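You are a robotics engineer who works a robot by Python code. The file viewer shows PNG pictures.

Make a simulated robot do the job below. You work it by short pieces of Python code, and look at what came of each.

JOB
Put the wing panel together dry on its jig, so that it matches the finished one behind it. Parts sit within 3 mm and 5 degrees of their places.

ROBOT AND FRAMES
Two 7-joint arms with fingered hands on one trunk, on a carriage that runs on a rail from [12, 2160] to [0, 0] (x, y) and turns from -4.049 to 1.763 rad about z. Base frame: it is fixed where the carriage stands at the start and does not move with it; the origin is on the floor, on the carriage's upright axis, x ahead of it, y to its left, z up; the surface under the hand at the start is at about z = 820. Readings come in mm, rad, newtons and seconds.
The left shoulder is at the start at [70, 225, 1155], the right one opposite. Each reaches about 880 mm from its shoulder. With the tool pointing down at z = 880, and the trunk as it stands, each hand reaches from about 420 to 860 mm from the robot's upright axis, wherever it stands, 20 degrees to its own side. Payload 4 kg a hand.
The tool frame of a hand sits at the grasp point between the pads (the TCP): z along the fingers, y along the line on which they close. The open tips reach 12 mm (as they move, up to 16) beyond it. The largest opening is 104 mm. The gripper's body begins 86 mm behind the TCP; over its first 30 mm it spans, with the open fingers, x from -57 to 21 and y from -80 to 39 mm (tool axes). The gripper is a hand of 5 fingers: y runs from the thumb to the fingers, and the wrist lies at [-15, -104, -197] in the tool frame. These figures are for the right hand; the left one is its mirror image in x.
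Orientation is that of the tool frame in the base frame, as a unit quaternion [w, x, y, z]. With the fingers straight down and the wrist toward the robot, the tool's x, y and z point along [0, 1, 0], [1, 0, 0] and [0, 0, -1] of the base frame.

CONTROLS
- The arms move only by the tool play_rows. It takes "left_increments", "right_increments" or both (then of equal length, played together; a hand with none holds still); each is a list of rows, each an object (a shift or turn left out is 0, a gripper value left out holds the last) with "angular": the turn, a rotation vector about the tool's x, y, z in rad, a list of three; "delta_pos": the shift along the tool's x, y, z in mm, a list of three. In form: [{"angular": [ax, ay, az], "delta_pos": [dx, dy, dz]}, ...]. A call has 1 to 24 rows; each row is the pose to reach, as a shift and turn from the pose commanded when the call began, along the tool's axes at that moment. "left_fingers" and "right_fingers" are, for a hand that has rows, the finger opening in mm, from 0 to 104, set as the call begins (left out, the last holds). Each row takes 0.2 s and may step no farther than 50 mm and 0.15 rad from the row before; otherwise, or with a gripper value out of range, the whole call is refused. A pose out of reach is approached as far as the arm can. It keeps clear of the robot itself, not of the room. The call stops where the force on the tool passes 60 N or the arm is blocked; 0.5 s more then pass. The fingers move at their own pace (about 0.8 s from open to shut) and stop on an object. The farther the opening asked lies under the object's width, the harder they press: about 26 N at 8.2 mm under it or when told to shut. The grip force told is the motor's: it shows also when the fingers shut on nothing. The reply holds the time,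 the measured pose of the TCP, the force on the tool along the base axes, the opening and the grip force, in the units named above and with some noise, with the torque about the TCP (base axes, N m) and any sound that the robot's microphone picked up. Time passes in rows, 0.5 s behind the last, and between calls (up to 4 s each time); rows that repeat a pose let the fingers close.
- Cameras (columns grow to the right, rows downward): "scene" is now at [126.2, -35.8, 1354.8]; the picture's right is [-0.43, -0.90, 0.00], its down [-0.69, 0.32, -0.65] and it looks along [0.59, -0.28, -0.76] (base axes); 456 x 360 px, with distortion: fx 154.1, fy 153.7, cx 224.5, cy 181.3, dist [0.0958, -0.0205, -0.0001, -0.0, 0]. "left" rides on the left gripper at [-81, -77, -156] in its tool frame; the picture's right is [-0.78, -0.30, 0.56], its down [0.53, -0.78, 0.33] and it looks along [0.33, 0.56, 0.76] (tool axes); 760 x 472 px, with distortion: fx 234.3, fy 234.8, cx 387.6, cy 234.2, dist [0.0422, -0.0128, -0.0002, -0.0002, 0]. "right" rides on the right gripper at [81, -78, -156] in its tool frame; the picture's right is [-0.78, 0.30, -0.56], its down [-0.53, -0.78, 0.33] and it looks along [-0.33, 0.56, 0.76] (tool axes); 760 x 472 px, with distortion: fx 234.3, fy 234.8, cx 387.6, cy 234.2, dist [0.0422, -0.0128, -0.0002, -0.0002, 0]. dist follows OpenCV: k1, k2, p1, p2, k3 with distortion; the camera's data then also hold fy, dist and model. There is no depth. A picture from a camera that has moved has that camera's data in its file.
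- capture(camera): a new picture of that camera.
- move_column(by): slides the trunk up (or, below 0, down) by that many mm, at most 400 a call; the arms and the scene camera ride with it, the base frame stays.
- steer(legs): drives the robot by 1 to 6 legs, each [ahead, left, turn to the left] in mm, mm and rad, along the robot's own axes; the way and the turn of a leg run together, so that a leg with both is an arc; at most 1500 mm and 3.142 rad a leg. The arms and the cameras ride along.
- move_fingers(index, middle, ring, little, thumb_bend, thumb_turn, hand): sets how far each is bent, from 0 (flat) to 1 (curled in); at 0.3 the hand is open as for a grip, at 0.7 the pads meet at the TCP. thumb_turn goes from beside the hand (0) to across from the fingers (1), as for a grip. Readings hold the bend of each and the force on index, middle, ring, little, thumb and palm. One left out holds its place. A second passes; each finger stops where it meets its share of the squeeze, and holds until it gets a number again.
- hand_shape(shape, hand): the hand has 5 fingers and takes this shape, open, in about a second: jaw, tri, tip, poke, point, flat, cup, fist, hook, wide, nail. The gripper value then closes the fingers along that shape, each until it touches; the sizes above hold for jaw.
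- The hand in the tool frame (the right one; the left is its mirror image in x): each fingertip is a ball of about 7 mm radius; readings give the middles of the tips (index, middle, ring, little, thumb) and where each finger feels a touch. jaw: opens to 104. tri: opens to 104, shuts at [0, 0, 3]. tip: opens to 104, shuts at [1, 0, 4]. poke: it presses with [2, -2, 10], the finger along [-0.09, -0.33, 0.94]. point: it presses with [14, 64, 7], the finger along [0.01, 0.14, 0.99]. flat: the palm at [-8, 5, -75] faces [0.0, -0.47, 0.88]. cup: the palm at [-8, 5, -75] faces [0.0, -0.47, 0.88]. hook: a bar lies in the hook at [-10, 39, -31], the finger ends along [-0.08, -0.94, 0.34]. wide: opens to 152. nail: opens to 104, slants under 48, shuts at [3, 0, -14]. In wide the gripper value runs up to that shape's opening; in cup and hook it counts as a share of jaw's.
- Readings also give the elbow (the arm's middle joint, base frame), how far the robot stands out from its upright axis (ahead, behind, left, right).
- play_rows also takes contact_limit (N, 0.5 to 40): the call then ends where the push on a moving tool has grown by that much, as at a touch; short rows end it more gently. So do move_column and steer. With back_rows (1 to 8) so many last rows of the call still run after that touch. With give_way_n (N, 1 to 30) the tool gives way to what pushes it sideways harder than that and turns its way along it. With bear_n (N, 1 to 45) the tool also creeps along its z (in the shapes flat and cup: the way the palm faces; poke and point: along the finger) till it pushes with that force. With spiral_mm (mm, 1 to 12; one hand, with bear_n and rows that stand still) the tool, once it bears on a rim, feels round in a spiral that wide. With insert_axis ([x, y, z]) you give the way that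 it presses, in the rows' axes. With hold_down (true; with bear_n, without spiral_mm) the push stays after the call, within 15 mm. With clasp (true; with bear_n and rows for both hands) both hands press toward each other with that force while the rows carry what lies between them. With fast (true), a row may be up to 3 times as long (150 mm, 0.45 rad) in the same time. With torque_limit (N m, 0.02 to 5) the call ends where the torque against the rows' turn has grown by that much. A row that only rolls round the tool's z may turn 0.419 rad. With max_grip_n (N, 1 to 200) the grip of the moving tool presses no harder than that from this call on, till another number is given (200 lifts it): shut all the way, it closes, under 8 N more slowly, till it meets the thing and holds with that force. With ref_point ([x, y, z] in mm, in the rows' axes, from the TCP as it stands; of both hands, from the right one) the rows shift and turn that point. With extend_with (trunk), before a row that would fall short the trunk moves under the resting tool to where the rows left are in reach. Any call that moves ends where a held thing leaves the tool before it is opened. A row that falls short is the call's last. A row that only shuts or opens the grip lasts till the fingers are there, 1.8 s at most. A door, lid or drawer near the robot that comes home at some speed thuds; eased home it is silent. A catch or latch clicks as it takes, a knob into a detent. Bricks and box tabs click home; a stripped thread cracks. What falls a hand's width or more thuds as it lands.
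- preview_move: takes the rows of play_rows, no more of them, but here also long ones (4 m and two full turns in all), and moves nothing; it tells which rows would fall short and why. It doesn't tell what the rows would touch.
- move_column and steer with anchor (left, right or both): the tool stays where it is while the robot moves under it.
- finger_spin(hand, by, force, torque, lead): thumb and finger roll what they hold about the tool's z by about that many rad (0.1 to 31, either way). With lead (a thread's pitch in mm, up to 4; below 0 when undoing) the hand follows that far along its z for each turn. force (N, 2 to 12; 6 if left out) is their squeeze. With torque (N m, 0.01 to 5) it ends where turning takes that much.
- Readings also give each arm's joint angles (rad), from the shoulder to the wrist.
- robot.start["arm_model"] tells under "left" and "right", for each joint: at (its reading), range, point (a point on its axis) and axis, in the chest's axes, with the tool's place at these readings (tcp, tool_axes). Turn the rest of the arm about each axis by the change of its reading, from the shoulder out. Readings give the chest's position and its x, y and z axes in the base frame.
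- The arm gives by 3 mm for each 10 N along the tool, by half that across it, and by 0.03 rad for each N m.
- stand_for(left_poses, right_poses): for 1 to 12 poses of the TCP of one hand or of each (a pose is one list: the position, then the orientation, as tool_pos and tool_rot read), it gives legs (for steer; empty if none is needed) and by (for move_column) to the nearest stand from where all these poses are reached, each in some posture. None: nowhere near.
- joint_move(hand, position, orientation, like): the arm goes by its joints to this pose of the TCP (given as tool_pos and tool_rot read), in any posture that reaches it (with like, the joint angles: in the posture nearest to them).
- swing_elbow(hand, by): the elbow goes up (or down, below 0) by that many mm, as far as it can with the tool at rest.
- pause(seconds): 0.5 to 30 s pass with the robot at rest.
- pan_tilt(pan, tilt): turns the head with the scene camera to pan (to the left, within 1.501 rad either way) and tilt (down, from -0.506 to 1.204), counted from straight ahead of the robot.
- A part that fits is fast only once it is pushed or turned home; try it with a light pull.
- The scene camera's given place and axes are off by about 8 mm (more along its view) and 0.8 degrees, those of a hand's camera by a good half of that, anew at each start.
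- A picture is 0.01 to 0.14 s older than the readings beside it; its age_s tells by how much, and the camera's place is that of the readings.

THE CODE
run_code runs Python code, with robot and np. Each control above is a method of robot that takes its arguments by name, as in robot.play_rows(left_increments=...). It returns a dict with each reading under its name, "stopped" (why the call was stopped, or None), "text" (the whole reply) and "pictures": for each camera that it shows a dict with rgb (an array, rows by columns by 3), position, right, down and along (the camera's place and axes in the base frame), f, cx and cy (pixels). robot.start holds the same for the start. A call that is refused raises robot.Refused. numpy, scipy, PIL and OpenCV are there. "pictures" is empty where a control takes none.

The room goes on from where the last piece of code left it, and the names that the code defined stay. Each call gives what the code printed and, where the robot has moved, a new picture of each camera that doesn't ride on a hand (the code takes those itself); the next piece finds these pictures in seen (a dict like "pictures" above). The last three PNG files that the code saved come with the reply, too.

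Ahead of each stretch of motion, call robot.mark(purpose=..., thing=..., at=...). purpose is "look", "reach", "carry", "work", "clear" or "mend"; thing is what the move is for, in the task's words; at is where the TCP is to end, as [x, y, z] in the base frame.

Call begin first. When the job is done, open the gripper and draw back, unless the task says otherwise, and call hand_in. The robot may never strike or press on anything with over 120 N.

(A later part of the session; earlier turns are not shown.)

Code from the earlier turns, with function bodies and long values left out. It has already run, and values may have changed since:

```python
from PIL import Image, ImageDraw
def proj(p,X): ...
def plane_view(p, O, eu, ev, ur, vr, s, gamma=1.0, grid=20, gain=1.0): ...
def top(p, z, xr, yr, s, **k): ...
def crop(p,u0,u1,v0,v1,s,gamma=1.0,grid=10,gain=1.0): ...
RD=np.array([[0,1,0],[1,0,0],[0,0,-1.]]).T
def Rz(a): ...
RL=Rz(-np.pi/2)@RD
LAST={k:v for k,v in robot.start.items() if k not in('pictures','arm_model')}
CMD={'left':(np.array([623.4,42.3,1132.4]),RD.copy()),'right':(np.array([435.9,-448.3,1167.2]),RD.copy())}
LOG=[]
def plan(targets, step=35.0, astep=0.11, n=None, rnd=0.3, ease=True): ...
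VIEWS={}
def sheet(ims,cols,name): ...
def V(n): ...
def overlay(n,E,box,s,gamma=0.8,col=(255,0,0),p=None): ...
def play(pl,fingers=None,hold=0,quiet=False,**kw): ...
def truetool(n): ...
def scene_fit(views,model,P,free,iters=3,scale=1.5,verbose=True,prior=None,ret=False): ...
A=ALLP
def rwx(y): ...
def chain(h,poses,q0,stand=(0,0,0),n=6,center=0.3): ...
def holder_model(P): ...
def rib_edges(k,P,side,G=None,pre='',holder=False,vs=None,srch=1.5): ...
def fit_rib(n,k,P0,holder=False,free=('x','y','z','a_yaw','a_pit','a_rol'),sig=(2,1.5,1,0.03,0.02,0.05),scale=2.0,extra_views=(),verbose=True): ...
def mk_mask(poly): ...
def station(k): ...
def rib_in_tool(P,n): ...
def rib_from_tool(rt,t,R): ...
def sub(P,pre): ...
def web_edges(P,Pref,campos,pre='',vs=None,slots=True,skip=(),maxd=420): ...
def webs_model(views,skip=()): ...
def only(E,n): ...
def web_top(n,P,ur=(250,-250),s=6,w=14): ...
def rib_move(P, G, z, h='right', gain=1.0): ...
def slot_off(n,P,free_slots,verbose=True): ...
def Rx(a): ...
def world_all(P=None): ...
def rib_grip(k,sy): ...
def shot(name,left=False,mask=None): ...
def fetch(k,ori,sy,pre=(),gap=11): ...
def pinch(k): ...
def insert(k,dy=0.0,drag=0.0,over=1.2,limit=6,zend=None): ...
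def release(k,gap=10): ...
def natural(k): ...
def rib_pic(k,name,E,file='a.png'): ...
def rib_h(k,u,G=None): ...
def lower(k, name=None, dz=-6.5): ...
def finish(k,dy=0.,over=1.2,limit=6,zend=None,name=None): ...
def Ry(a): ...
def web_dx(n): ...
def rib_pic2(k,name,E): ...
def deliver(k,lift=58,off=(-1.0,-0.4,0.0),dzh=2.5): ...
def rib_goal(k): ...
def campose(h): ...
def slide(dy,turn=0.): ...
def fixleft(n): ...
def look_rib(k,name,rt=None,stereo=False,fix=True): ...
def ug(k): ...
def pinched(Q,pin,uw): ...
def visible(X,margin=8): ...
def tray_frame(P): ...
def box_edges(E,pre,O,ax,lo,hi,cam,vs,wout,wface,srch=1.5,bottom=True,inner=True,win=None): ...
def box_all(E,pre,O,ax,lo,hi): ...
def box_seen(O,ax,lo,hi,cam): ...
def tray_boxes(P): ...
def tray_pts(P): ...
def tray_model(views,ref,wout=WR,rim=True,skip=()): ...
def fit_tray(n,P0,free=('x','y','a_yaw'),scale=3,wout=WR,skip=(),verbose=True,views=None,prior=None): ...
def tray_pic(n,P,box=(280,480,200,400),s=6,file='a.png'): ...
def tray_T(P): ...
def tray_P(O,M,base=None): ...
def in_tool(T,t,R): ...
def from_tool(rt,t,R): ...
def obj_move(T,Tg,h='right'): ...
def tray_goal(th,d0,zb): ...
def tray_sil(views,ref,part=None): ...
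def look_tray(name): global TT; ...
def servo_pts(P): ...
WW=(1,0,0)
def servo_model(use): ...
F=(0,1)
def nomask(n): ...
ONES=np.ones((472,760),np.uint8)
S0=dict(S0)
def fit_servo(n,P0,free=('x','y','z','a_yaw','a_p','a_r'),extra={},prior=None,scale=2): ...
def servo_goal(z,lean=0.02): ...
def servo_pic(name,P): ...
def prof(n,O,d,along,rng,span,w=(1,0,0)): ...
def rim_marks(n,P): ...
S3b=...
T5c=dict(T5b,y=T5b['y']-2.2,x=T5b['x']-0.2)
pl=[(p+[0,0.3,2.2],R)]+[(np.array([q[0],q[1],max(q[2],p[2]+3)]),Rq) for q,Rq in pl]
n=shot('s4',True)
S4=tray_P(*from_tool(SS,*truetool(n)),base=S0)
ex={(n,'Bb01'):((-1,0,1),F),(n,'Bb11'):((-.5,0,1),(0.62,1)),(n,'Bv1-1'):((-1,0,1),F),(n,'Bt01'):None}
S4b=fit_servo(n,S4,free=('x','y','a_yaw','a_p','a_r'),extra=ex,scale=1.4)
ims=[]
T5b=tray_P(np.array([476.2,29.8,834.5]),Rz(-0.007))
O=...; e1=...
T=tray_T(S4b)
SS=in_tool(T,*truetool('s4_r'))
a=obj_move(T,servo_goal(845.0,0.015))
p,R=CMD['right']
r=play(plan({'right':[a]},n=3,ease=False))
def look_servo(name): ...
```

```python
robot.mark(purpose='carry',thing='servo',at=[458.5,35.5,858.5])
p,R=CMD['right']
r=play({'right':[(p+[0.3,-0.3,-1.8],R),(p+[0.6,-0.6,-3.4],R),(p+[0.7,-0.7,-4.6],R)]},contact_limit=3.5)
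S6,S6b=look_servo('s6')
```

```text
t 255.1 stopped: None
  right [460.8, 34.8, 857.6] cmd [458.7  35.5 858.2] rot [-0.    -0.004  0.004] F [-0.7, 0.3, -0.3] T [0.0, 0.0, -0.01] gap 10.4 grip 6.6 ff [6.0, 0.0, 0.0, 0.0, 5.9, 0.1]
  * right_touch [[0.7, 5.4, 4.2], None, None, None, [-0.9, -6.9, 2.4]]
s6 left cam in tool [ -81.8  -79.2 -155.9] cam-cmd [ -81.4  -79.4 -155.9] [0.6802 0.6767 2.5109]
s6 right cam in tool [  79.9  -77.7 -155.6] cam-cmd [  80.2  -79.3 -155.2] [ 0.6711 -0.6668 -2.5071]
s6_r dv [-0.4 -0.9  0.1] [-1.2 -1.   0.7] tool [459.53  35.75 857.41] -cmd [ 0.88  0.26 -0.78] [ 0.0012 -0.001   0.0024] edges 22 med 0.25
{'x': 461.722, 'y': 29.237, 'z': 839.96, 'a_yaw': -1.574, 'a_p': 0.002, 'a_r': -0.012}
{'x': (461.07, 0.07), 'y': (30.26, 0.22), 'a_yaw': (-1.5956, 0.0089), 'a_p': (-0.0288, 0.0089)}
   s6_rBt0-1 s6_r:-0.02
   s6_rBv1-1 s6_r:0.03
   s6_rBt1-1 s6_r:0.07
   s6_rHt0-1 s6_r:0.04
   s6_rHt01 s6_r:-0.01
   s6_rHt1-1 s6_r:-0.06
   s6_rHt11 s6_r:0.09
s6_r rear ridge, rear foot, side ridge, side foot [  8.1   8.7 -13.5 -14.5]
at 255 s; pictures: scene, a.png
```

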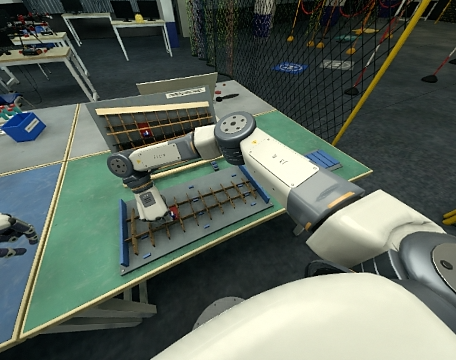

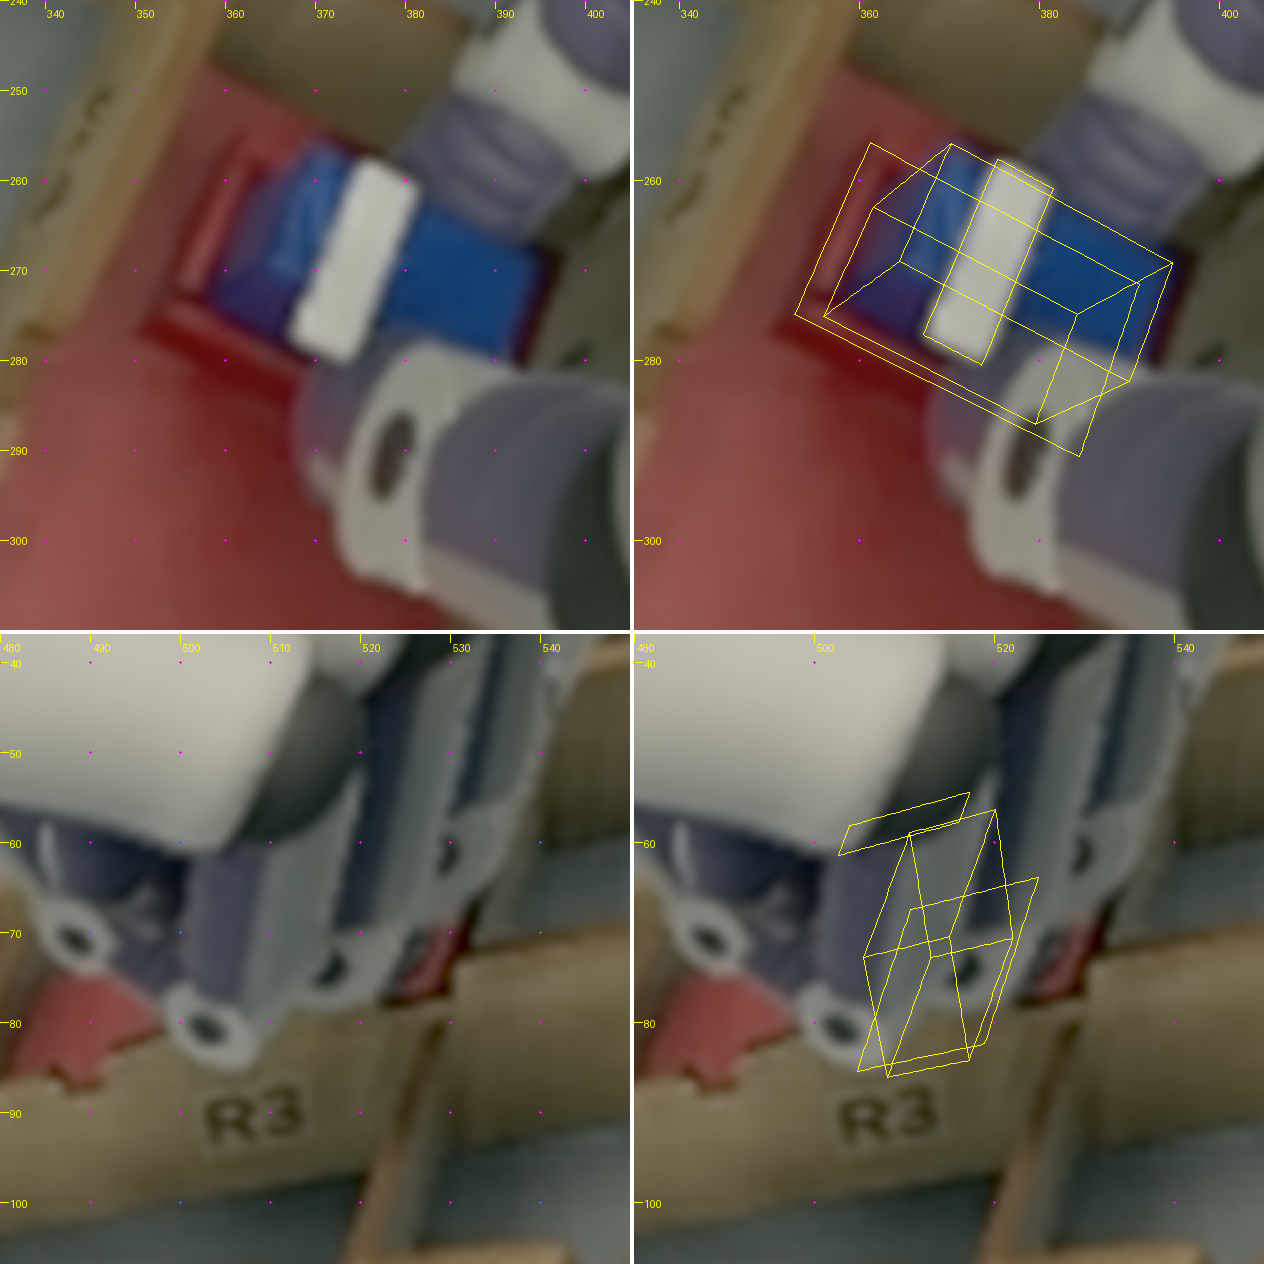

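```python
p,R=CMD['right']; robot.mark(purpose='clear',thing='servo',at=[float(p[0]+2),float(p[1]+4),915.])
rows=[(p+[dx,dy,dz],R) for dx,dy,dz in((0.5,0.2,1.0),(1.0,0.5,3),(1.4,1.2,8),(1.6,2.5,20),(2,3.5,38),(2,4,52),(2,4,57))]
r=play({'right':rows},fingers={'right':16})
n=shot('s7',True); S7=tray_P(np.array([460.7,30.,836.8]),Rz(-np.pi/2-0.01),base=S0)
E={**servo_pts(S7),**{a:b for a,b in tray_pts(T5b).items() if a[:2] in('Rt','Pt')}}
u,v=proj(V(n),np.array([465,30,845.])); box=(u-45,u+45,v-40,v+50); ims=[crop(V(n),*box,7,gamma=0.6),overlay(n,E,box,7,gamma=0.6,col=(255,255,0))]
u,v=proj(V('s7_l'),np.array([465,30,850.])); box=(u-45,u+45,v-45,v+45)
ims+=[crop(V('s7_l'),*box,7,gamma=0.6),overlay('s7_l',E,box,7,gamma=0.6,col=(255,255,0))]; sheet(ims,2,'a.png')
```

```text
t 256.9 stopped: None
  right [462.3, 38.5, 913.2] cmd [460.7  39.5 915.2] rot [-0.    -0.005  0.002] F [-0.3, -0.3, -0.3] T [-0.01, -0.02, 0.0] gap 15.3 grip 0.0 ff [0.1, 0.0, 0.0, 0.0, 0.0, 0.0]
s7 left cam in tool [ -81.8  -79.2 -155.9] cam-cmd [ -81.4  -79.4 -155.9] [0.6802 0.6769 2.5108]
s7 right cam in tool [  79.5  -78.3 -155.8] cam-cmd [  80.1  -79.2 -154. ] [ 0.6711 -0.6658 -2.5061]
s7_r dv [-0.3 -0.5  0.6] [-2.6 -4.5  0.7] tool [461.07  40.48 912.98] -cmd [ 0.42  0.99 -2.2 ] [0.004  0.0012 0.0027] edges 29 med 0.21
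at 257 s; pictures: scene, a.png
```

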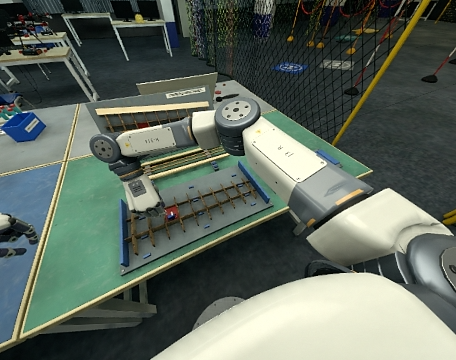

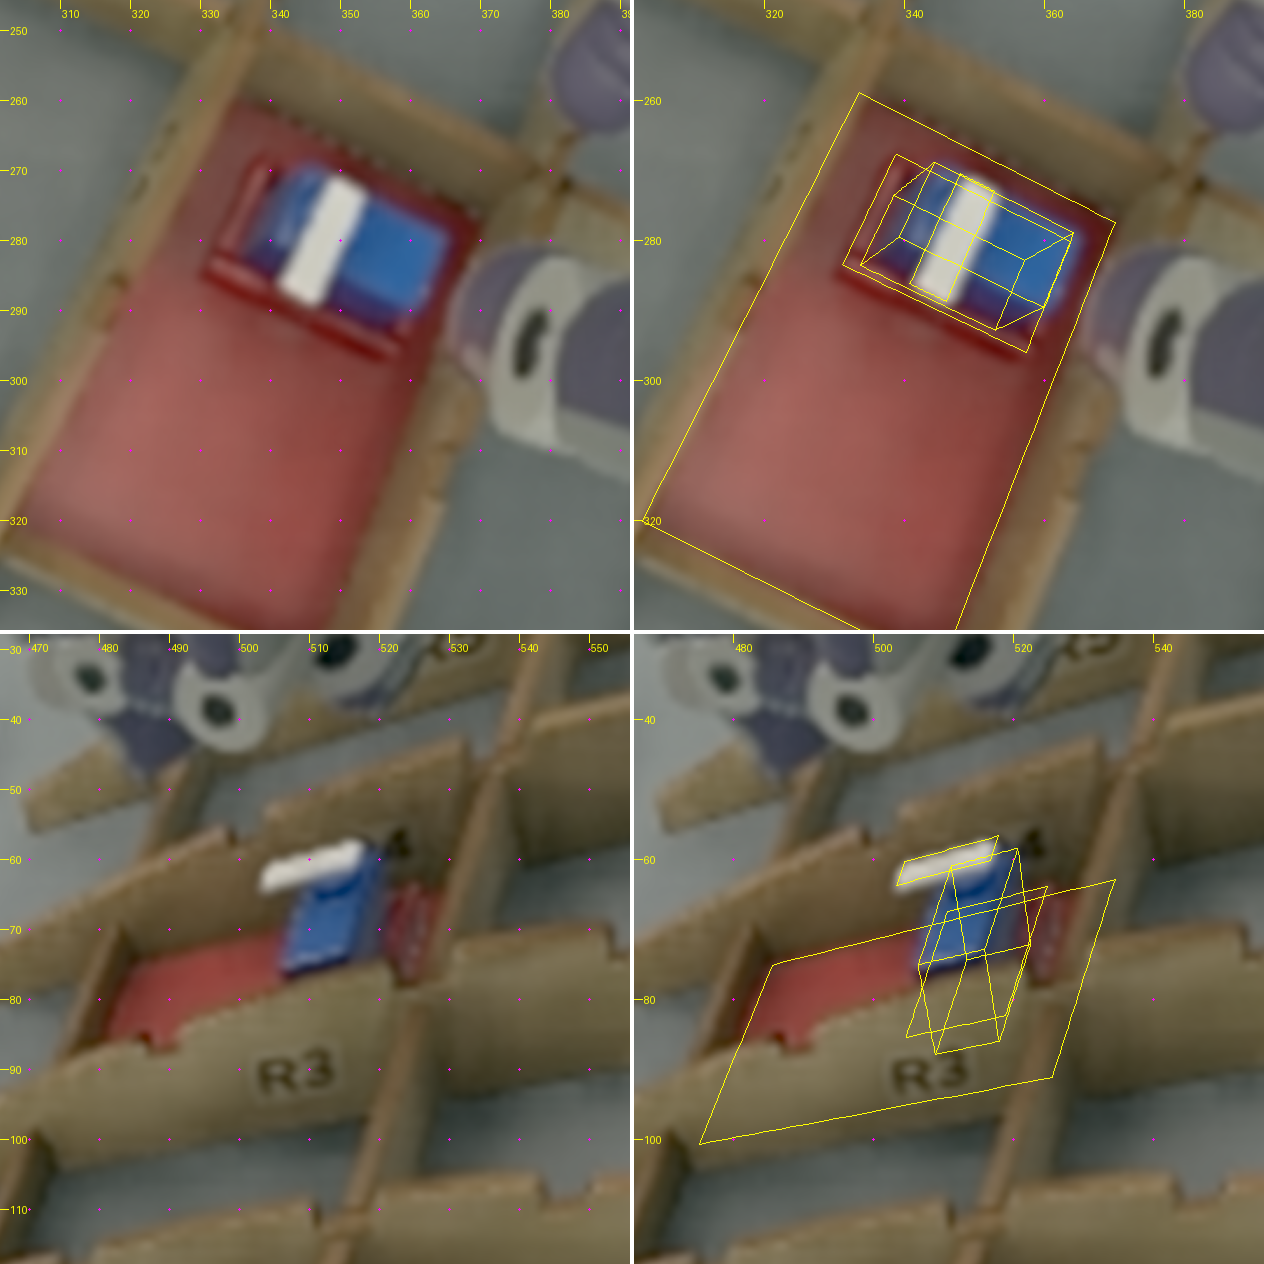

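```python
n='s7_r'; nl='s7_l'; VIEWS[n]['free']=ONES; VIEWS[nl]['free']=ONES
print({k:round(float(v),3) for k,v in A.items()})
use={(n,k):(WW,F) for k in('Ht0-1','Ht01','Ht1-1','Ht11')}; use.update({(nl,k):(WW,F) for k in('Ht0-1','Ht01','Ht1-1','Ht11')})
use.update({(n,'Bt0-1'):((-1,0,1),F),(n,'Bt1-1'):((-1,0,1),(0,0.55)),(n,'Bv1-1'):((-1,0,1),(0.45,1)),(n,'Bv-11'):((-1,0,1),(0.45,1)),(nl,'Bt11'):((-1,0,1),(0,0.6)),(nl,'Bv1-1'):((-1,0,1),(0.45,1))})
S7b=dict(S7); scene_fit([n,nl],servo_model(use),S7b,['x','y','z','a_yaw'],iters=4,scale=1.3,verbose=2); rim_marks(n,T5b)
for k in(3,4):
    G,zt=rib_goal(k); Pk,_=fit_rib(n,k,dict(G,z=834.5),free=('x','y','a_yaw'),scale=2)
```

```text
{'zb': 842.603, 'z0': 834.389, 'Lb': 20.095, 'Wb': 6.5, 'a_F': 0.005, 'a_R': 0.061, 'a_L': -0.037, 'a_T': 0.097, 'a_B': 0.005, 'back': 618.265, 'st': 552.441, 'a_S': -0.07, 'st_w': 4.959, 'st_z': 839.613, 'Fa_rx': 434.433, 'Fa_ry': 128.055, 'Fb_rx': 445.768, 'Fb_ry': 128.094, 'Fa_mx': 433.379, 'Fa_my': -71.749, 'Fb_mx': 444.782, 'Fb_my': -71.799, 'Fb_tx': 443.645, 'Fb_ty': -271.577, 'Ra_rx': 512.133, 'Ra_ry': 128.026, 'Rb_rx': 523.629, 'Rb_ry': 127.275, 'Ra_mx': 499.574, 'Ra_my': -71.646, 'Rb_mx': 511.0, 'Rb_my': -72.363, 'Ra_tx': 487.134, 'Ra_ty': -271.352, 'Rb_tx': 498.436, 'Rb_ty': -271.874, 'TE_rx': 594.42, 'TE_ry': 124.489, 'TE_mx': 574.831, 'TE_my': -74.958, 'Fa_tx': 432.419, 'Fa_ty': -271.351, 'TE_tx': 555.251, 'TE_ty': -274.651, 'LE_tx': 382.876, 'LE_ty': -271.891, 'LE_mx': 376.062, 'LE_my': -72.169, 'LE_rx': 369.101, 'LE_ry': 127.74, 'zr': 835.328, 'by1': 75.661, 'by2': -222.599, 'bw': 23.203, 's2': 773.712, 'a_s2': 0.007, 'sp': 726.128, 'a_sp': 0.01, 'spw': 6.06, 'spz': 840.73, 'fw': 648.061, 'a_fw': 0.006, 'fwz': 858.04, 'a_fwz': 0.025, 'rw': 673.015, 'a_rw': 0.006, 'rwz': 849.204, 'a_rwz':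 0.001, 'le1': 703.85, 'a_le1': 0.006, 'lez': 853.925, 'a_lez': 0.015, 'te0': 798.768, 'a_te': 0.007, 'tez': 843.969, 'a_tez': 0.008, 'te1': 822.446, 'tez1': 837.761, 'wl': 178.125, 'wr': -322.117, 'wz': 872.624, 'wt': 7.657, 'wc': 1.5, 'wx1': 604.447, 'fw_r': 175.441, 'fw_t': -321.572, 'rw_r': 175.379, 'rw_t': -322.0, 'fwt': 3.153, 'rwt': 3.332, 's2w': 5.454, 'bw2': 23.06, 'front': 349.973, 'hz': 836.436, 'hx0': 411.898, 'hx1': 521.321, 'a_H': 0.005, 'hy': -397.262, 'pz': 828.585, 'px0': 392.148, 'px1': 540.431, 'py': -391.0}
{'x': (460.72, 0.09), 'y': (30.76, 0.09), 'z': (836.86, 0.13), 'a_yaw': (-1.5763, 0.0119)}
   s7_rHt0-1 s7_r:0.08
   s7_rHt01 s7_r:-0.11
   s7_rHt1-1 s7_r:-0.16
   s7_rHt11 s7_r:-0.10
   s7_rBt0-1 s7_r:-0.42
   s7_rBt1-1 s7_r:-0.08
   s7_rBv1-1 s7_r:0.04
   s7_rBv-11 s7_r:0.18
   s7_lHt0-1 s7_l:-0.21
   s7_lHt01 s7_l:-0.04
   s7_lHt1-1 s7_l:-0.01
   s7_lHt11 s7_l:-0.30
   s7_lBt11 s7_l:-0.67
   s7_lBv1-1 s7_l:0.52
s7_r rear ridge, rear foot, side ridge, side foot [  8.3   9.1 -13.6 -14.9]
{'x': (439.11, 0.17), 'y': (53.63, 0.2), 'a_yaw': (-0.0012, 0.0021)}
{'x': (439.33, 0.2), 'y': (3.1, 0.09), 'a_yaw': (-0.0005, 0.0012)}
at 257 s; pictures: none, as the robot has not moved
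```

```python
Rn=Rz(-np.pi/2-0.007)@Ry(-0.15)@RL; c=np.array([459.7,39.6,0.])
robot.mark(purpose='mend',thing='servo',at=[459.7,36.5,868.])
p,R=CMD['right']; pl=plan({'right':[(c+[0,0,874.],Rn)]},n=4)['right']
r=play({'right':pl},fingers={'right':0.5}); assert not r['stopped']; print(r['right_fingertips'])
r=play({'right':[(c+[0,0,z],Rn) for z in(871.5,870,868.8,867.6,866.6)]},contact_limit=2.5)
n=shot('s8',True)
E={**servo_pts(S7b),**{a:b for a,b in tray_pts(T5b).items() if a[:2] in('Rt','Pt')}}
box=(335,415,240,320); sheet([crop(V(n),*box,8,gamma=0.6),overlay(n,E,box,8,gamma=0.6,col=(255,255,0))],2,'a.png')
```

```text
t 258.3 stopped: None
  right [461.3, 39.1, 873.0] cmd [459.7  39.6 874. ] rot [ 0.003 -0.003 -0.001] F [-0.2, 0.2, -0.6] T [0.01, 0.0, -0.02] gap 0.1 grip 7.0 ff [0.0, 0.0, 0.1, 0.1, 0.1, 0.0]
[[0.9, 5.1, 4.1], [-9.5, -3.9, -50.8], [-25.8, -8.3, -59.4], [-36.7, -7.9, -65.1], [0.5, -5.4, 2.2]]
t 259.7 stopped: stopped in row 5 (right hand): the force on the tool changed by as much as was asked; the commanded pose now lies on the row's line, as far along as the tool got
  right [461.1, 38.6, 869.6] cmd [459.7  39.6 869.6] rot [ 0.003 -0.003 -0.001] F [-0.5, -0.5, 1.1] T [-0.02, 0.0, 0.02] gap 0.1 grip 5.8 ff [0.1, 0.0, 0.0, 0.0, 0.0, 0.0]
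  * heard snap
s8 left cam in tool [ -81.8  -79.2 -155.9] cam-cmd [ -81.6  -79.6 -156. ] [0.6804 0.6768 2.5107]
s8 right cam in tool [  79.9  -77.1 -155.7] cam-cmd [  81.4  -77.9 -155.6] [ 0.6788 -0.6653 -2.5069]
s8_r dv [-0.   0.   0.1] [-2.   1.   0.1] tool [459.83  40.11 869.3 ] -cmd [ 0.13  0.51 -0.3 ] [ 0.0043 -0.0009  0.0003] edges 24 med 0.31
at 260 s; pictures: scene, a.png
```

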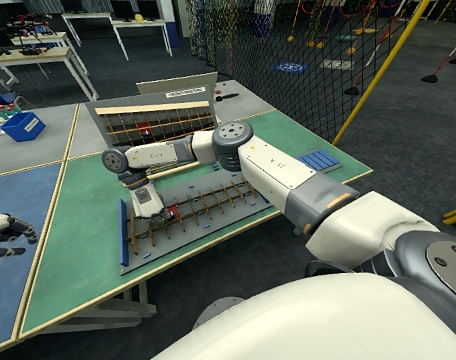

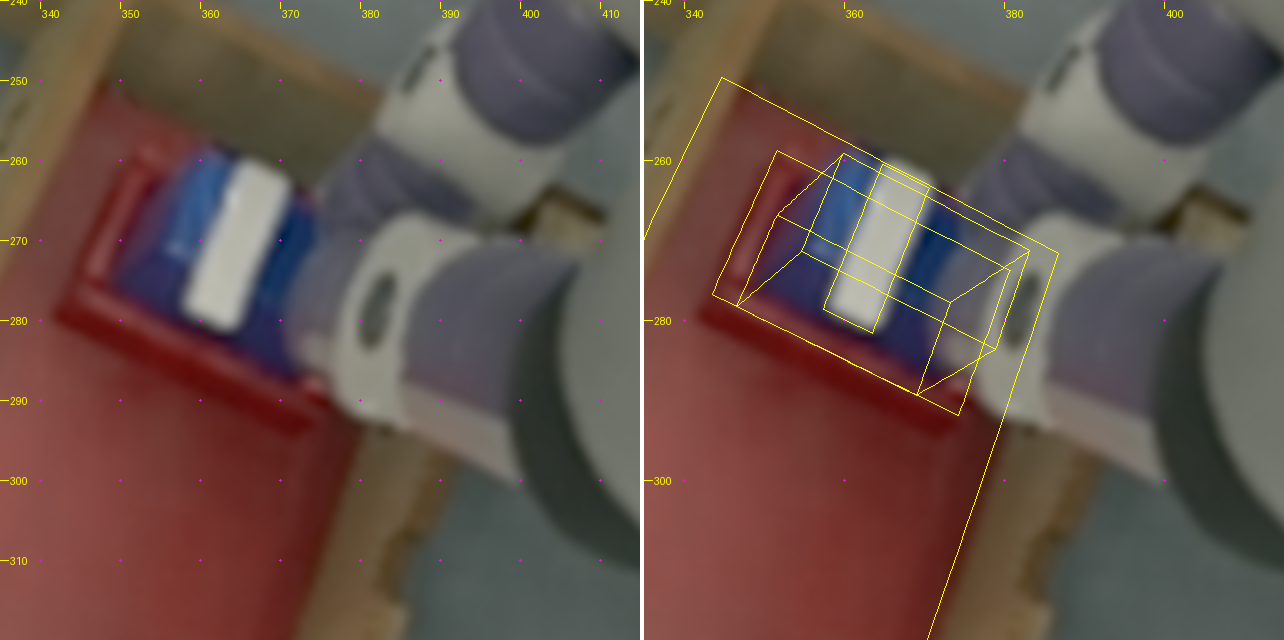

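```python
print(LOG[-1]['text'] if 'text' in LOG[-1] else LOG[-1])
print([(l.get('clock'),l['heard']) for l in LOG if 'heard' in l])
n='s8_r'; VIEWS[n]['free']=ONES; rim_marks(n,T5b)
use={(n,k):(WW,F) for k in('Ht0-1','Ht01','Ht1-1','Ht11')}; use.update({(n,'Bv1-1'):((-1,0,1),(0.45,1))})
S8=dict(S7b); scene_fit([n],servo_model(use),S8,['x','y','a_yaw'],iters=4,scale=1.3,verbose=2)
u,v=proj(V('s8_l'),np.array([465,30,850.])); box=(u-60,u+60,v-45,v+45)
sheet([crop(V('s7_l'),*box,6,gamma=0.6),crop(V('s8_l'),*box,6,gamma=0.6)],2,'a.png')
Image.fromarray(np.clip(VIEWS[n]['rgb'],0,255).astype(np.uint8)).resize((1520,944),Image.LANCZOS).save('b.png')
```

```text
clock: 259.7
left_tool_pos: [470.1, 340.3, 960.3]
left_tool_rot: [0.002, 0.926, 0.378, 0.0]
left_ft_force: [0.4, -0.1, -0.2]
left_torque: [-0.04, 0.0, 0.02]
left_finger_gap: 10.0
left_grip_force: 0.0
left_shape: tip
left_bend: [0.66, 0.93, 0.95, 0.96, 0.67, 1.0]
left_finger forces: [0.0, 0.1, 0.0, 0.0, 0.0, 0.0]
left_fingertips: [[-0.8, 12.0, 3.7], [8.1, -4.6, -47.6], [25.4, -7.2, -55.6], [36.8, -7.0, -61.2], [0.1, -11.4, 3.6]]
left_joint angles: [0.876, 1.468, -0.834, 1.995, 1.738, -1.019, -0.351]
left_elbow: [116.7, 561.5, 1134.2]
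right_tool_pos: [461.1, 38.6, 869.6]
right_tool_rot: [-0.051, -0.702, 0.708, -0.053]
right_ft_force: [-0.5, -0.5, 1.1]
right_torque: [-0.02, 0.0, 0.02]
right_finger_gap: 0.1
right_grip_force: 5.8
right_shape: tip
right_bend: [0.69, 1.0, 1.0, 1.0, 0.7, 1.0]
right_finger forces: [0.1, 0.0, 0.0, 0.0, 0.0, 0.0]
right_fingertips: [[0.9, 5.1, 4.1], [-9.0, -3.2, -58.9], [-25.3, -5.1, -64.7], [-37.5, -6.1, -70.7], [0.5, -5.4, 2.2]]
right_joint angles: [1.485, -0.047, -1.752, 1.054, -1.037, 1.778, 1.168]
right_elbow: [408.4, -188.4, 1123.6]
right joints allow a turn about the tool's z of: [1.571, -4.363]
trunk travel left (down, up): [-653.0, 287.0]
robot x, y, heading: [1.9, -0.3, 0.004]
stands out: [626.0, 228.0, 2381.0, 283.0]
chest position: [0.7, -1.1, 1158.4]
chest axes: [[1.0, 0.001, 0.0002], [-0.001, 1.0, 0.0001], [-0.0002, -0.0001, 1.0]]
head pan, tilt: [-0.442, 0.864]
heard: snap
stopped in row 5 (right hand): the force on the tool changed by as much as was asked; the commanded pose now lies on the row's line, as far along as the tool got
[(259.7, 'snap')]
s8_r rear ridge, rear foot, side ridge, side foot [  8.2   9.  -13.3 -14.2]
{'x': (460.3, 0.14), 'y': (30.99, 0.09), 'a_yaw': (-1.5919, 0.0172)}
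   s8_rHt0-1 s8_r:-0.00
   s8_rHt01 s8_r:-0.08
   s8_rHt1-1 s8_r:-0.36
   s8_rHt11 s8_r:-0.07
   s8_rBv1-1 s8_r:0.19
at 260 s; pictures: a.png, b.png
```

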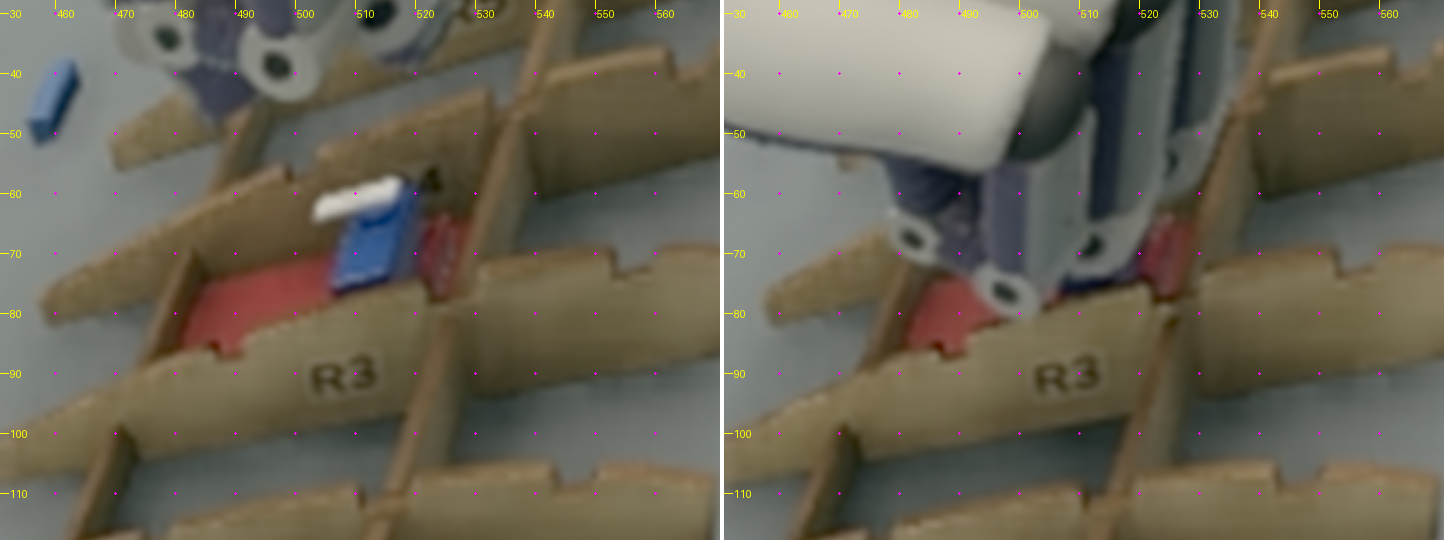

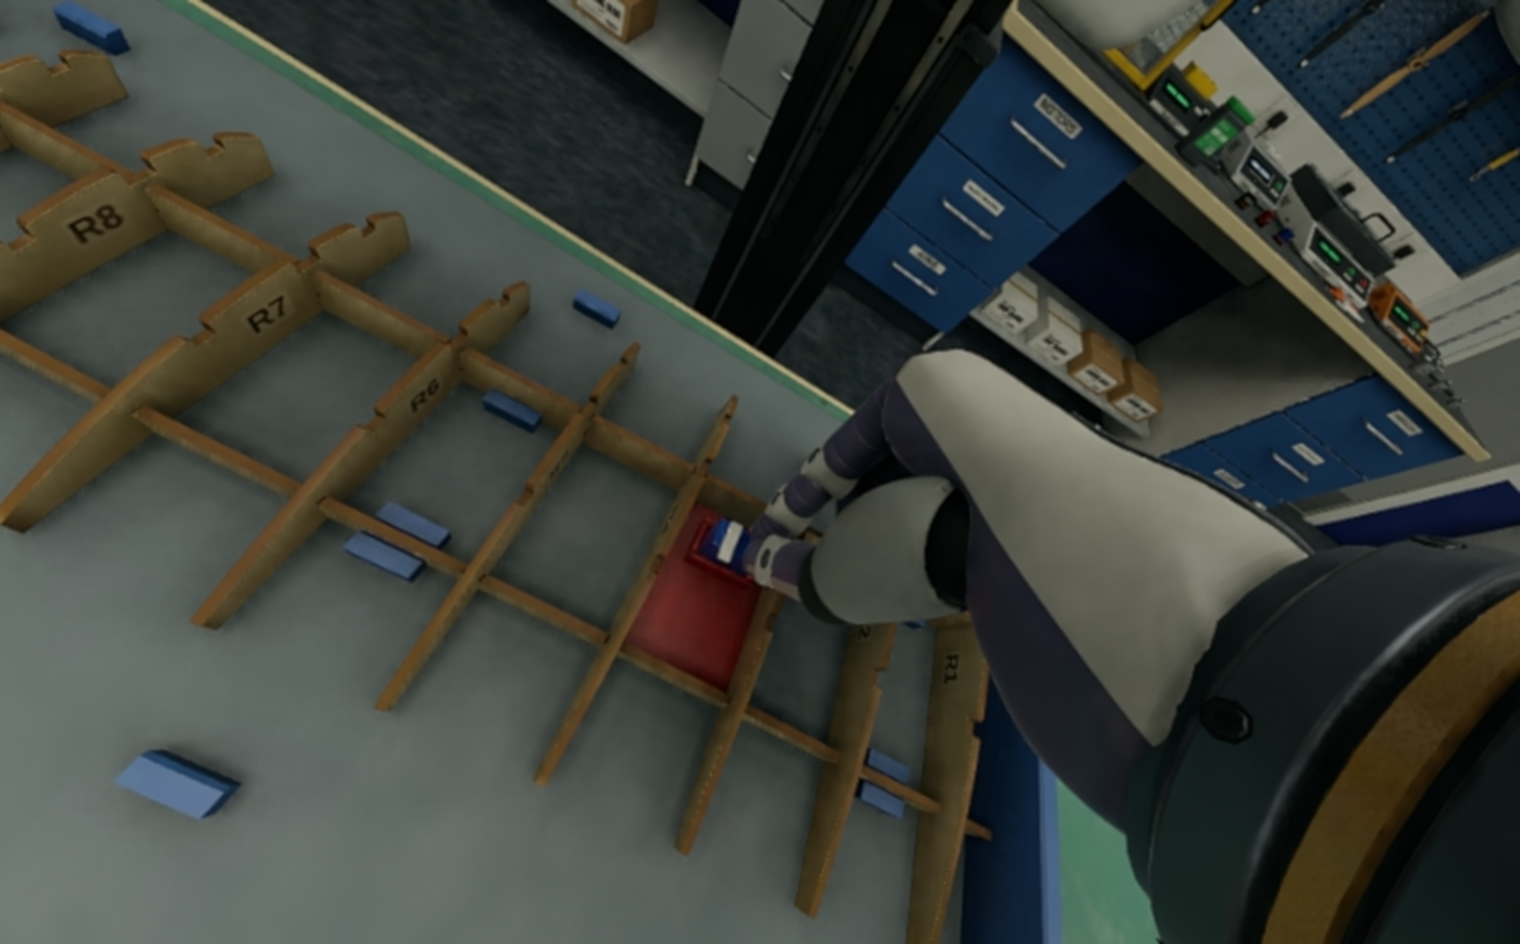

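```python
p,R=CMD['right']
r=play({'right':[(p+[0,0,-0.8],R),(p+[0,0,-1.2],R),(p+[0,-1.0,-1.2],R),(p+[0,-2.0,-1.2],R),(p+[0,-2.8,-1.2],R)]},bear_n=2.5)
n=shot('s9',True); VIEWS[n]['free']=ONES; rim_marks(n,T5b)
use={(n,k):(WW,F) for k in('Ht0-1','Ht01','Ht1-1','Ht11')}; use.update({(n,'Bv1-1'):((-1,0,1),(0.45,1))})
S9=dict(S8,y=29.5); scene_fit([n],servo_model(use),S9,['x','y','a_yaw'],iters=4,scale=2,verbose=2)
E={**servo_pts(S9),**{a:b for a,b in tray_pts(T5b).items() if a[:2] in('Rt','Pt')}}
box=(335,415,240,320); sheet([crop(V(n),*box,8,gamma=0.6),overlay(n,E,box,8,gamma=0.6,col=(255,255,0))],2,'a.png')
```

```text
t 261.2 stopped: None
  right [461.0, 39.0, 870.1] cmd [459.7  37.1 870.4] rot [ 0.003 -0.003 -0.001] F [-0.8, 0.7, 1.3] T [0.05, 0.03, 0.02] gap 0.1 grip 7.0 ff [0.0, 0.0, 0.0, 0.1, 0.0, 0.0]
s9 left cam in tool [ -81.8  -79.2 -155.9] cam-cmd [ -81.5  -79.7 -156. ] [0.6805 0.6771 2.5107]
s9 right cam in tool [  82.6  -78.1 -154.4] cam-cmd [  81.2  -78.7 -154.4] [ 0.6786 -0.665  -2.5059]
s9_r dv [1.6 0.1 0.6] [-1.1  0.1 -0.2] tool [460.    39.36 869.13] -cmd [ 0.3   2.26 -1.26] [ 0.0054 -0.0013  0.0002] edges 23 med 0.31
s9_r rear ridge, rear foot, side ridge, side foot [  8.    8.9 -14.  -12.1]
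{'x': (460.04, 0.15), 'y': (30.12, 0.1), 'a_yaw': (-1.583, 0.0174)}
   s9_rHt0-1 s9_r:0.00
   s9_rHt01 s9_r:-0.10
   s9_rHt1-1 s9_r:-0.27
   s9_rHt11 s9_r:-0.08
   s9_rBv1-1 s9_r:0.39
at 261 s; pictures: scene, a.png
```

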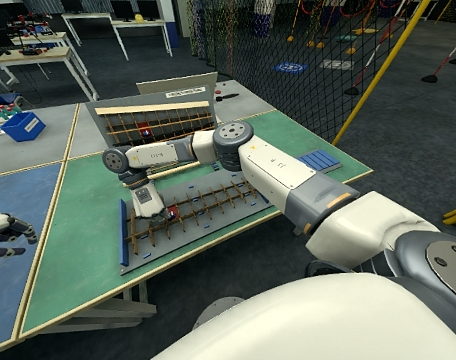

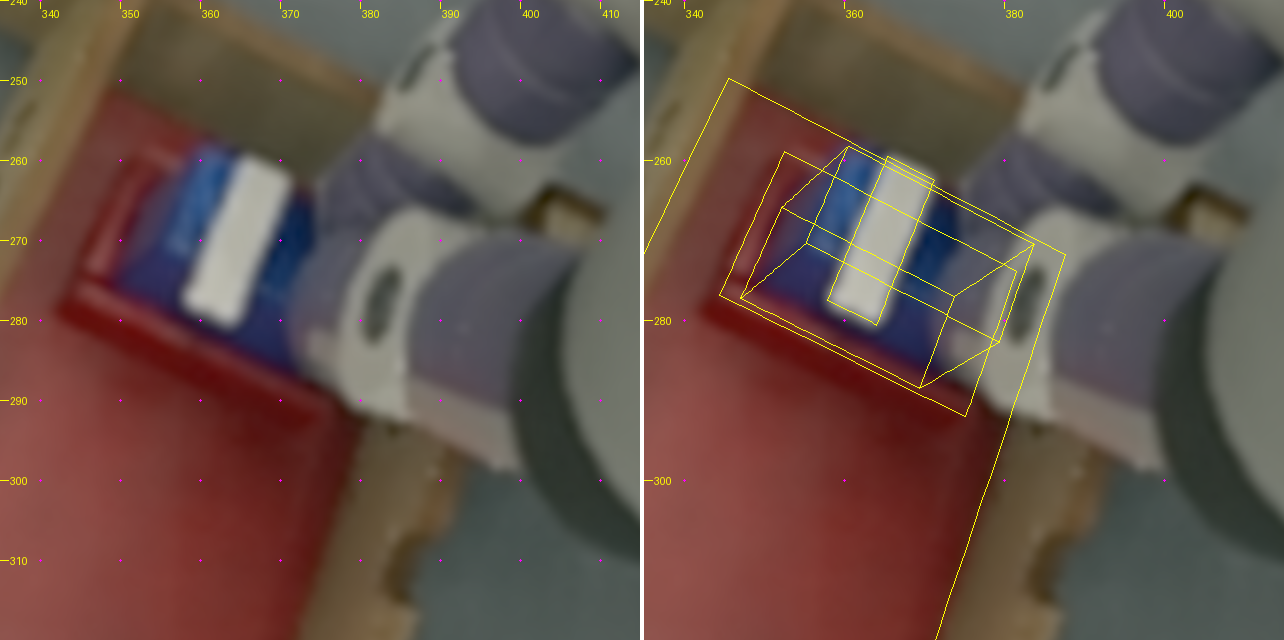

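```python
p,R=CMD['right']
r=play({'right':[(p+[0,-0.9,0],R),(p+[0,-1.8,0],R)]},bear_n=2.5)
n=shot('s10',True); VIEWS[n]['free']=ONES; rim_marks(n,dict(T5b,y=T5b['y']-1.5))
use={(n,k):(WW,F) for k in('Ht0-1','Ht01','Ht1-1','Ht11')}; use.update({(n,'Bv1-1'):((-1,0,1),(0.45,1))})
S10=dict(S9,y=28.7); scene_fit([n],servo_model(use),S10,['x','y','a_yaw'],iters=4,scale=2,verbose=1)
E={**servo_pts(S10),**{a:b for a,b in tray_pts(dict(T5b,y=T5b['y']-1.5)).items() if a[:2] in('Rt','Pt')}}
box=(335,415,240,320); sheet([crop(V(n),*box,8,gamma=0.6),overlay(n,E,box,8,gamma=0.6,col=(255,255,0))],2,'a.png')
```

```text
t 261.8 stopped: None
  right [462.2, 37.0, 869.4] cmd [459.7  35.2 869.7] rot [ 0.003 -0.004 -0.003] F [-0.2, 0.8, 2.8] T [0.02, -0.01, -0.04] gap 0.1 grip 7.0 ff [0.0, 0.0, 0.1, 0.0, 0.0, 0.0]
s10 left cam in tool [ -81.8  -79.2 -155.8] cam-cmd [ -81.6  -79.6 -156. ] [0.6806 0.6771 2.5106]
s10 right cam in tool [  81.3  -77.3 -155.6] cam-cmd [  80.2  -79.1 -155.6] [ 0.6785 -0.6644 -2.5074]
s10_r dv [ 0.5 -0.7  0.8] [-2.2 -0.3  0.7] tool [459.89  37.42 869.18] -cmd [ 0.19  2.22 -0.49] [ 0.0054 -0.001   0.    ] edges 24 med 0.29
s10_r rear ridge, rear foot, side ridge, side foot [  8.1   9.  -14.4 -12.1]
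{'x': (459.96, 0.14), 'y': (28.26, 0.09), 'a_yaw': (-1.581, 0.017)}
at 262 s; pictures: scene, a.png
```

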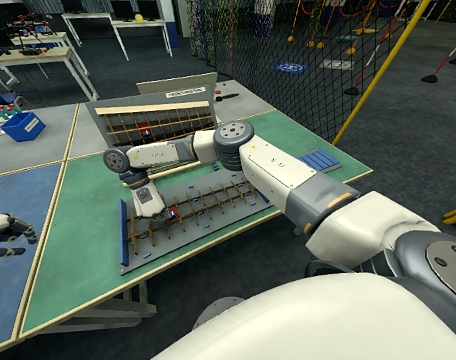

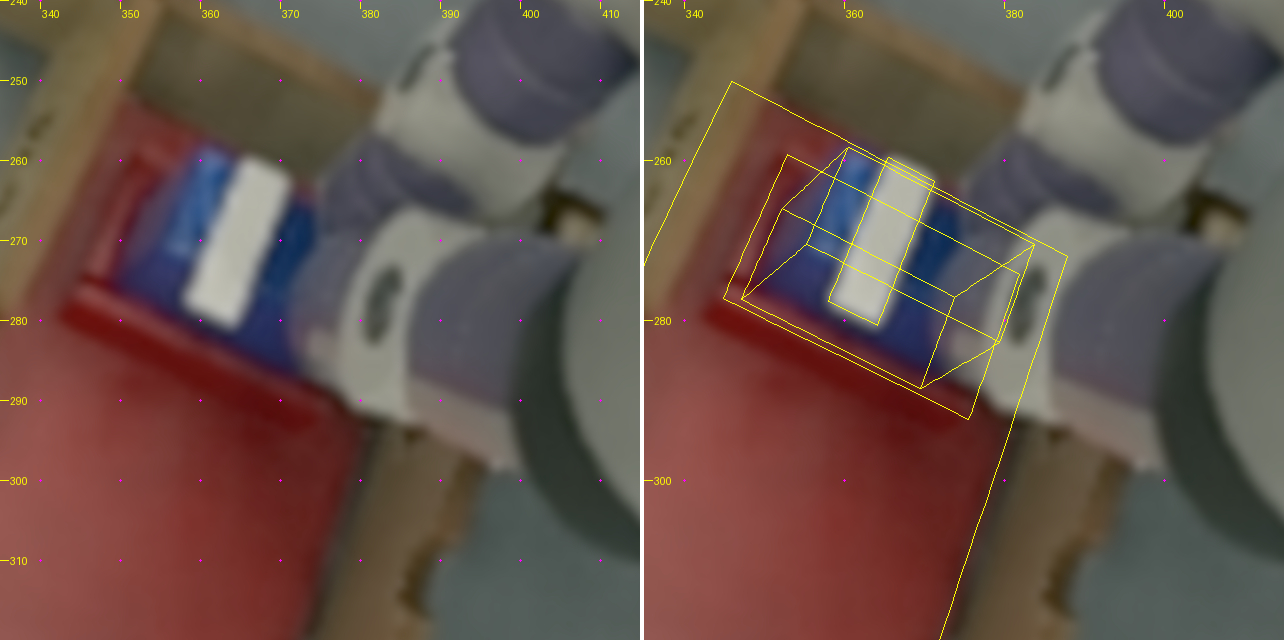

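```python
print(visible([698,175,845])[:8]); print(visible([698,-322,845])[:8]); print(visible([810,175,840])[:8]); print(visible([810,-322,840])[:8])
q=LAST['right_joint angles']
print('flipped')
q=chain('right',[([460,36,915],Rn),([600,-150,920],RL),([698,-222,900],RD),([698,-222,848],RD),([698,-222,910],RD),([550,-222,910],RD),([393,-222,900],RD),([393,-222,848],RD),([811,-222,838],RD)],q)
print('normal')
q=chain('right',[([698,-222,900],RD),([698,-222,848],RD),([698,-222,910],RD),([550,-222,910],RD),([393,-222,900],RD),([393,-222,848],RD),([811,-222,838],RD)],[0.6,0.8,-0.5,1.5,1.5,-1.0,0.3])
print('left')
q=chain('left',[([698,78,900],RD),([698,78,848],RD),([698,78,910],RD),([550,78,910],RD),([383,78,900],RD),([383,78,848],RD),([811,78,838],RD)],LAST['left_joint angles'])
```

```text
[('p1_l', 216, [318.0, 379.0], [661.0, 16.0, 987.0]), ('g1_l', 316, [303.0, 183.0], [470.0, 11.0, 989.0]), ('k1e_r', 393, [492.0, 356.0], [388.0, 57.0, 1056.0]), ('w6_l', 405, [323.0, 146.0], [354.0, 46.0, 1017.0]), ('w5_l', 411, [329.0, 151.0], [353.0, 47.0, 1030.0]), ('w3_l', 424, [341.0, 161.0], [360.0, 45.0, 1066.0]), ('w4_l', 425, [341.0, 161.0], [359.0, 45.0, 1067.0]), ('r0_l', 473, [359.0, 171.0], [351.0, 341.0, 1122.0])]
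[('p1_r', 261, [523.0, 415.0], [664.0, -98.0, 975.0]), ('k10d_r', 284, [18.0, 109.0], [539.0, -202.0, 1048.0]), ('k8b_r', 320, [169.0, 10.0], [533.0, -108.0, 1018.0]), ('k9c_r', 353, [559.0, 459.0], [379.0, -334.0, 997.0]), ('k9m_r', 356, [548.0, 458.0], [381.0, -335.0, 1007.0]), ('k9b_r', 359, [539.0, 461.0], [383.0, -335.0, 1017.0]), ('s_l', 551, [693.0, 143.0], [542.0, -41.0, 1293.0]), ('s_r', 584, [297.0, 174.0], [357.0, -371.0, 1317.0])]
[('g1_l', 406, [301.0, 131.0], [470.0, 11.0, 989.0]), ('g2_l', 425, [326.0, 150.0], [470.0, 11.0, 1036.0]), ('h2_l', 427, [328.0, 153.0], [471.0, 10.0, 1042.0]), ('v5_l', 449, [297.0, 153.0], [424.0, 17.0, 1006.0]), ('v4_l', 452, [304.0, 157.0], [425.0, 17.0, 1019.0]), ('h1_l', 464, [364.0, 176.0], [475.0, 20.0, 1122.0]), ('v3_l', 469, [318.0, 166.0], [421.0, 18.0, 1051.0]), ('w6_l', 505, [317.0, 114.0], [354.0, 46.0, 1017.0])]
[('v5_r', 478, [491.0, 151.0], [421.0, -91.0, 995.0]), ('v4_r', 482, [486.0, 155.0], [421.0, -90.0, 1006.0]), ('v3_r', 495, [470.0, 167.0], [419.0, -91.0, 1039.0]), ('w6_r', 532, [495.0, 144.0], [356.0, -94.0, 999.0]), ('w5_r', 534, [489.0, 149.0], [358.0, -94.0, 1012.0]), ('w3_r', 543, [479.0, 155.0], [362.0, -94.0, 1047.0]), ('w4_r', 543, [479.0, 155.0], [362.0, -94.0, 1047.0]), ('s_l', 597, [625.0, 105.0], [542.0, -41.0, 1293.0])]
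flipped
   [460.  36. 915.] [ 1.76 -0.09 -2.06  1.11 -0.66  1.67  1.06] err 0.0 elbow [ 403. -178. 1209.] margin 0.32
   [ 600. -150.  920.] [ 1.87  0.19 -2.18  1.32 -1.48  1.68 -0.57] err 0.0 elbow [ 396. -272. 1242.] margin 0.33
   [ 698. -222.  900.] [ 1.75  0.65 -2.04  1.42 -1.93  0.8  -2.14] err 0.0 elbow [ 348. -418. 1196.] margin 0.53
   [ 698. -222.  848.] [ 1.65  0.63 -2.05  1.38 -2.03  0.74 -2.07] err 0.0 elbow [ 355. -412. 1169.] margin 0.52
   [ 698. -222.  910.] [ 1.76  0.66 -2.02  1.42 -1.92  0.83 -2.15] err 0.0 elbow [ 346. -420. 1198.] margin 0.55
   [ 550. -222.  910.] [ 1.83  0.96 -2.05  2.04 -2.21  1.02 -1.81] err 0.0 elbow [ 276. -492. 1201.] margin 0.47
   [ 393. -222.  900.] [ 0.71  1.14 -0.89  2.49 -2.43  1.51 -1.97] err 26.6 elbow [ 181. -528. 1045.] margin 0.02
   [ 393. -222.  848.] [ 0.39  1.09 -0.77  2.49 -2.68  1.45 -2.  ] err 4.7 elbow [ 147. -521. 1004.] margin 0.02
   [ 811. -222.  838.] [ 1.35  0.27 -1.41  0.53 -1.97  0.81 -2.79] err 0.0 elbow [ 395. -297. 1084.] margin 0.21
normal
   [ 698. -222.  900.] [ 1.05  0.59 -0.89  1.42  0.71 -1.3   0.61] err 0.0 elbow [ 329. -402. 1022.] margin 0.7
   [ 698. -222.  848.] [ 0.98  0.58 -0.92  1.38  0.66 -1.2   0.62] err 0.0 elbow [ 320. -398. 1002.] margin 0.8
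   [ 698. -222.  910.] [ 1.07  0.59 -0.89  1.42  0.72 -1.32  0.61] err 0.0 elbow [ 331. -402. 1026.] margin 0.68
   [ 550. -222.  910.] [ 0.86  0.87 -0.84  2.04  0.72 -1.49  0.89] err 0.0 elbow [ 253. -476. 1015.] margin 0.47
   [ 393. -222.  900.] [ 0.58  1.08 -0.74  2.49  0.69 -1.57  1.1 ] err 26.7 elbow [ 176. -519. 1020.] margin 0.02
   [ 393. -222.  848.] [ 0.3   1.04 -0.67  2.49  0.45 -1.48  1.08] err 4.8 elbow [ 139. -513.  986.] margin 0.02
   [ 811. -222.  838.] [ 1.2   0.2  -0.77  0.53  0.65 -0.94  0.21] err 0.0 elbow [ 389. -278. 1048.] margin 0.49
left
   [698.  78. 900.] [ 1.17  0.33 -1.1   1.34  0.63 -1.36  0.86] err 0.0 elbow [ 375.  320. 1037.] margin 0.65
   [698.  78. 848.] [ 1.1   0.33 -1.13  1.29  0.58 -1.26  0.88] err 0.0 elbow [ 366.  317. 1015.] margin 0.73
   [698.  78. 910.] [ 1.19  0.33 -1.09  1.34  0.64 -1.37  0.86] err 0.0 elbow [ 377.  320. 1041.] margin 0.63
   [550.  78. 910.] [ 1.27  0.59 -1.37  1.96  0.73 -1.53  1.31] err 0.0 elbow [ 352.  398. 1073.] margin 0.48
   [383.  78. 900.] [ 1.76  0.53 -2.    2.48  0.81 -1.52  2.06] err 0.0 elbow [ 368.  382. 1204.] margin 0.04
   [383.  78. 848.] [ 1.61  0.52 -2.07  2.42  0.63 -1.52  2.07] err 0.0 elbow [ 374.  378. 1157.] margin 0.09
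   [811.  78. 838.] [ 1.41 -0.11 -1.79  0.19  1.48 -0.76  0.44] err 0.2 elbow [ 400.  168. 1095.] margin 0.15
at 262 s; pictures: none, as the robot has not moved
```

```python
ims=[]
for n_,y in(('k10d_r',-322),('p1_r',-322),('r0_r',-322),('r0_l',175.4),('k1b_l',175.4),('L2_l',175.4),('k4a_r',-322),('s0_r',-322)):
    try: im=plane_view(V(n_),[0,y,0],[1,0,0],[0,0,1],(680,830),(870,825),4.5,gamma=0.8,grid=10); ImageDraw.Draw(im).text((100,30),n_); ims.append(im)
    except Exception as e: print(n_,e)
sheet(ims,2,'a.png')
sheet([Image.fromarray(np.clip(VIEWS[n_]['rgb'],0,255).astype(np.uint8)) for n_ in('p1_l','p1_r','w0_l','w0_r')],2,'b.png')
sheet([top(V(n_),838,(670,840),(yr),4,gamma=0.8) for n_,yr in(('p1_l',(190,20)),('p1_r',(-160,-330)),('w0_l',(190,20)),('w0_r',(-160,-330)))],2,'c.png')
```

```text
at 262 s; pictures: a.png, b.png, c.png
```

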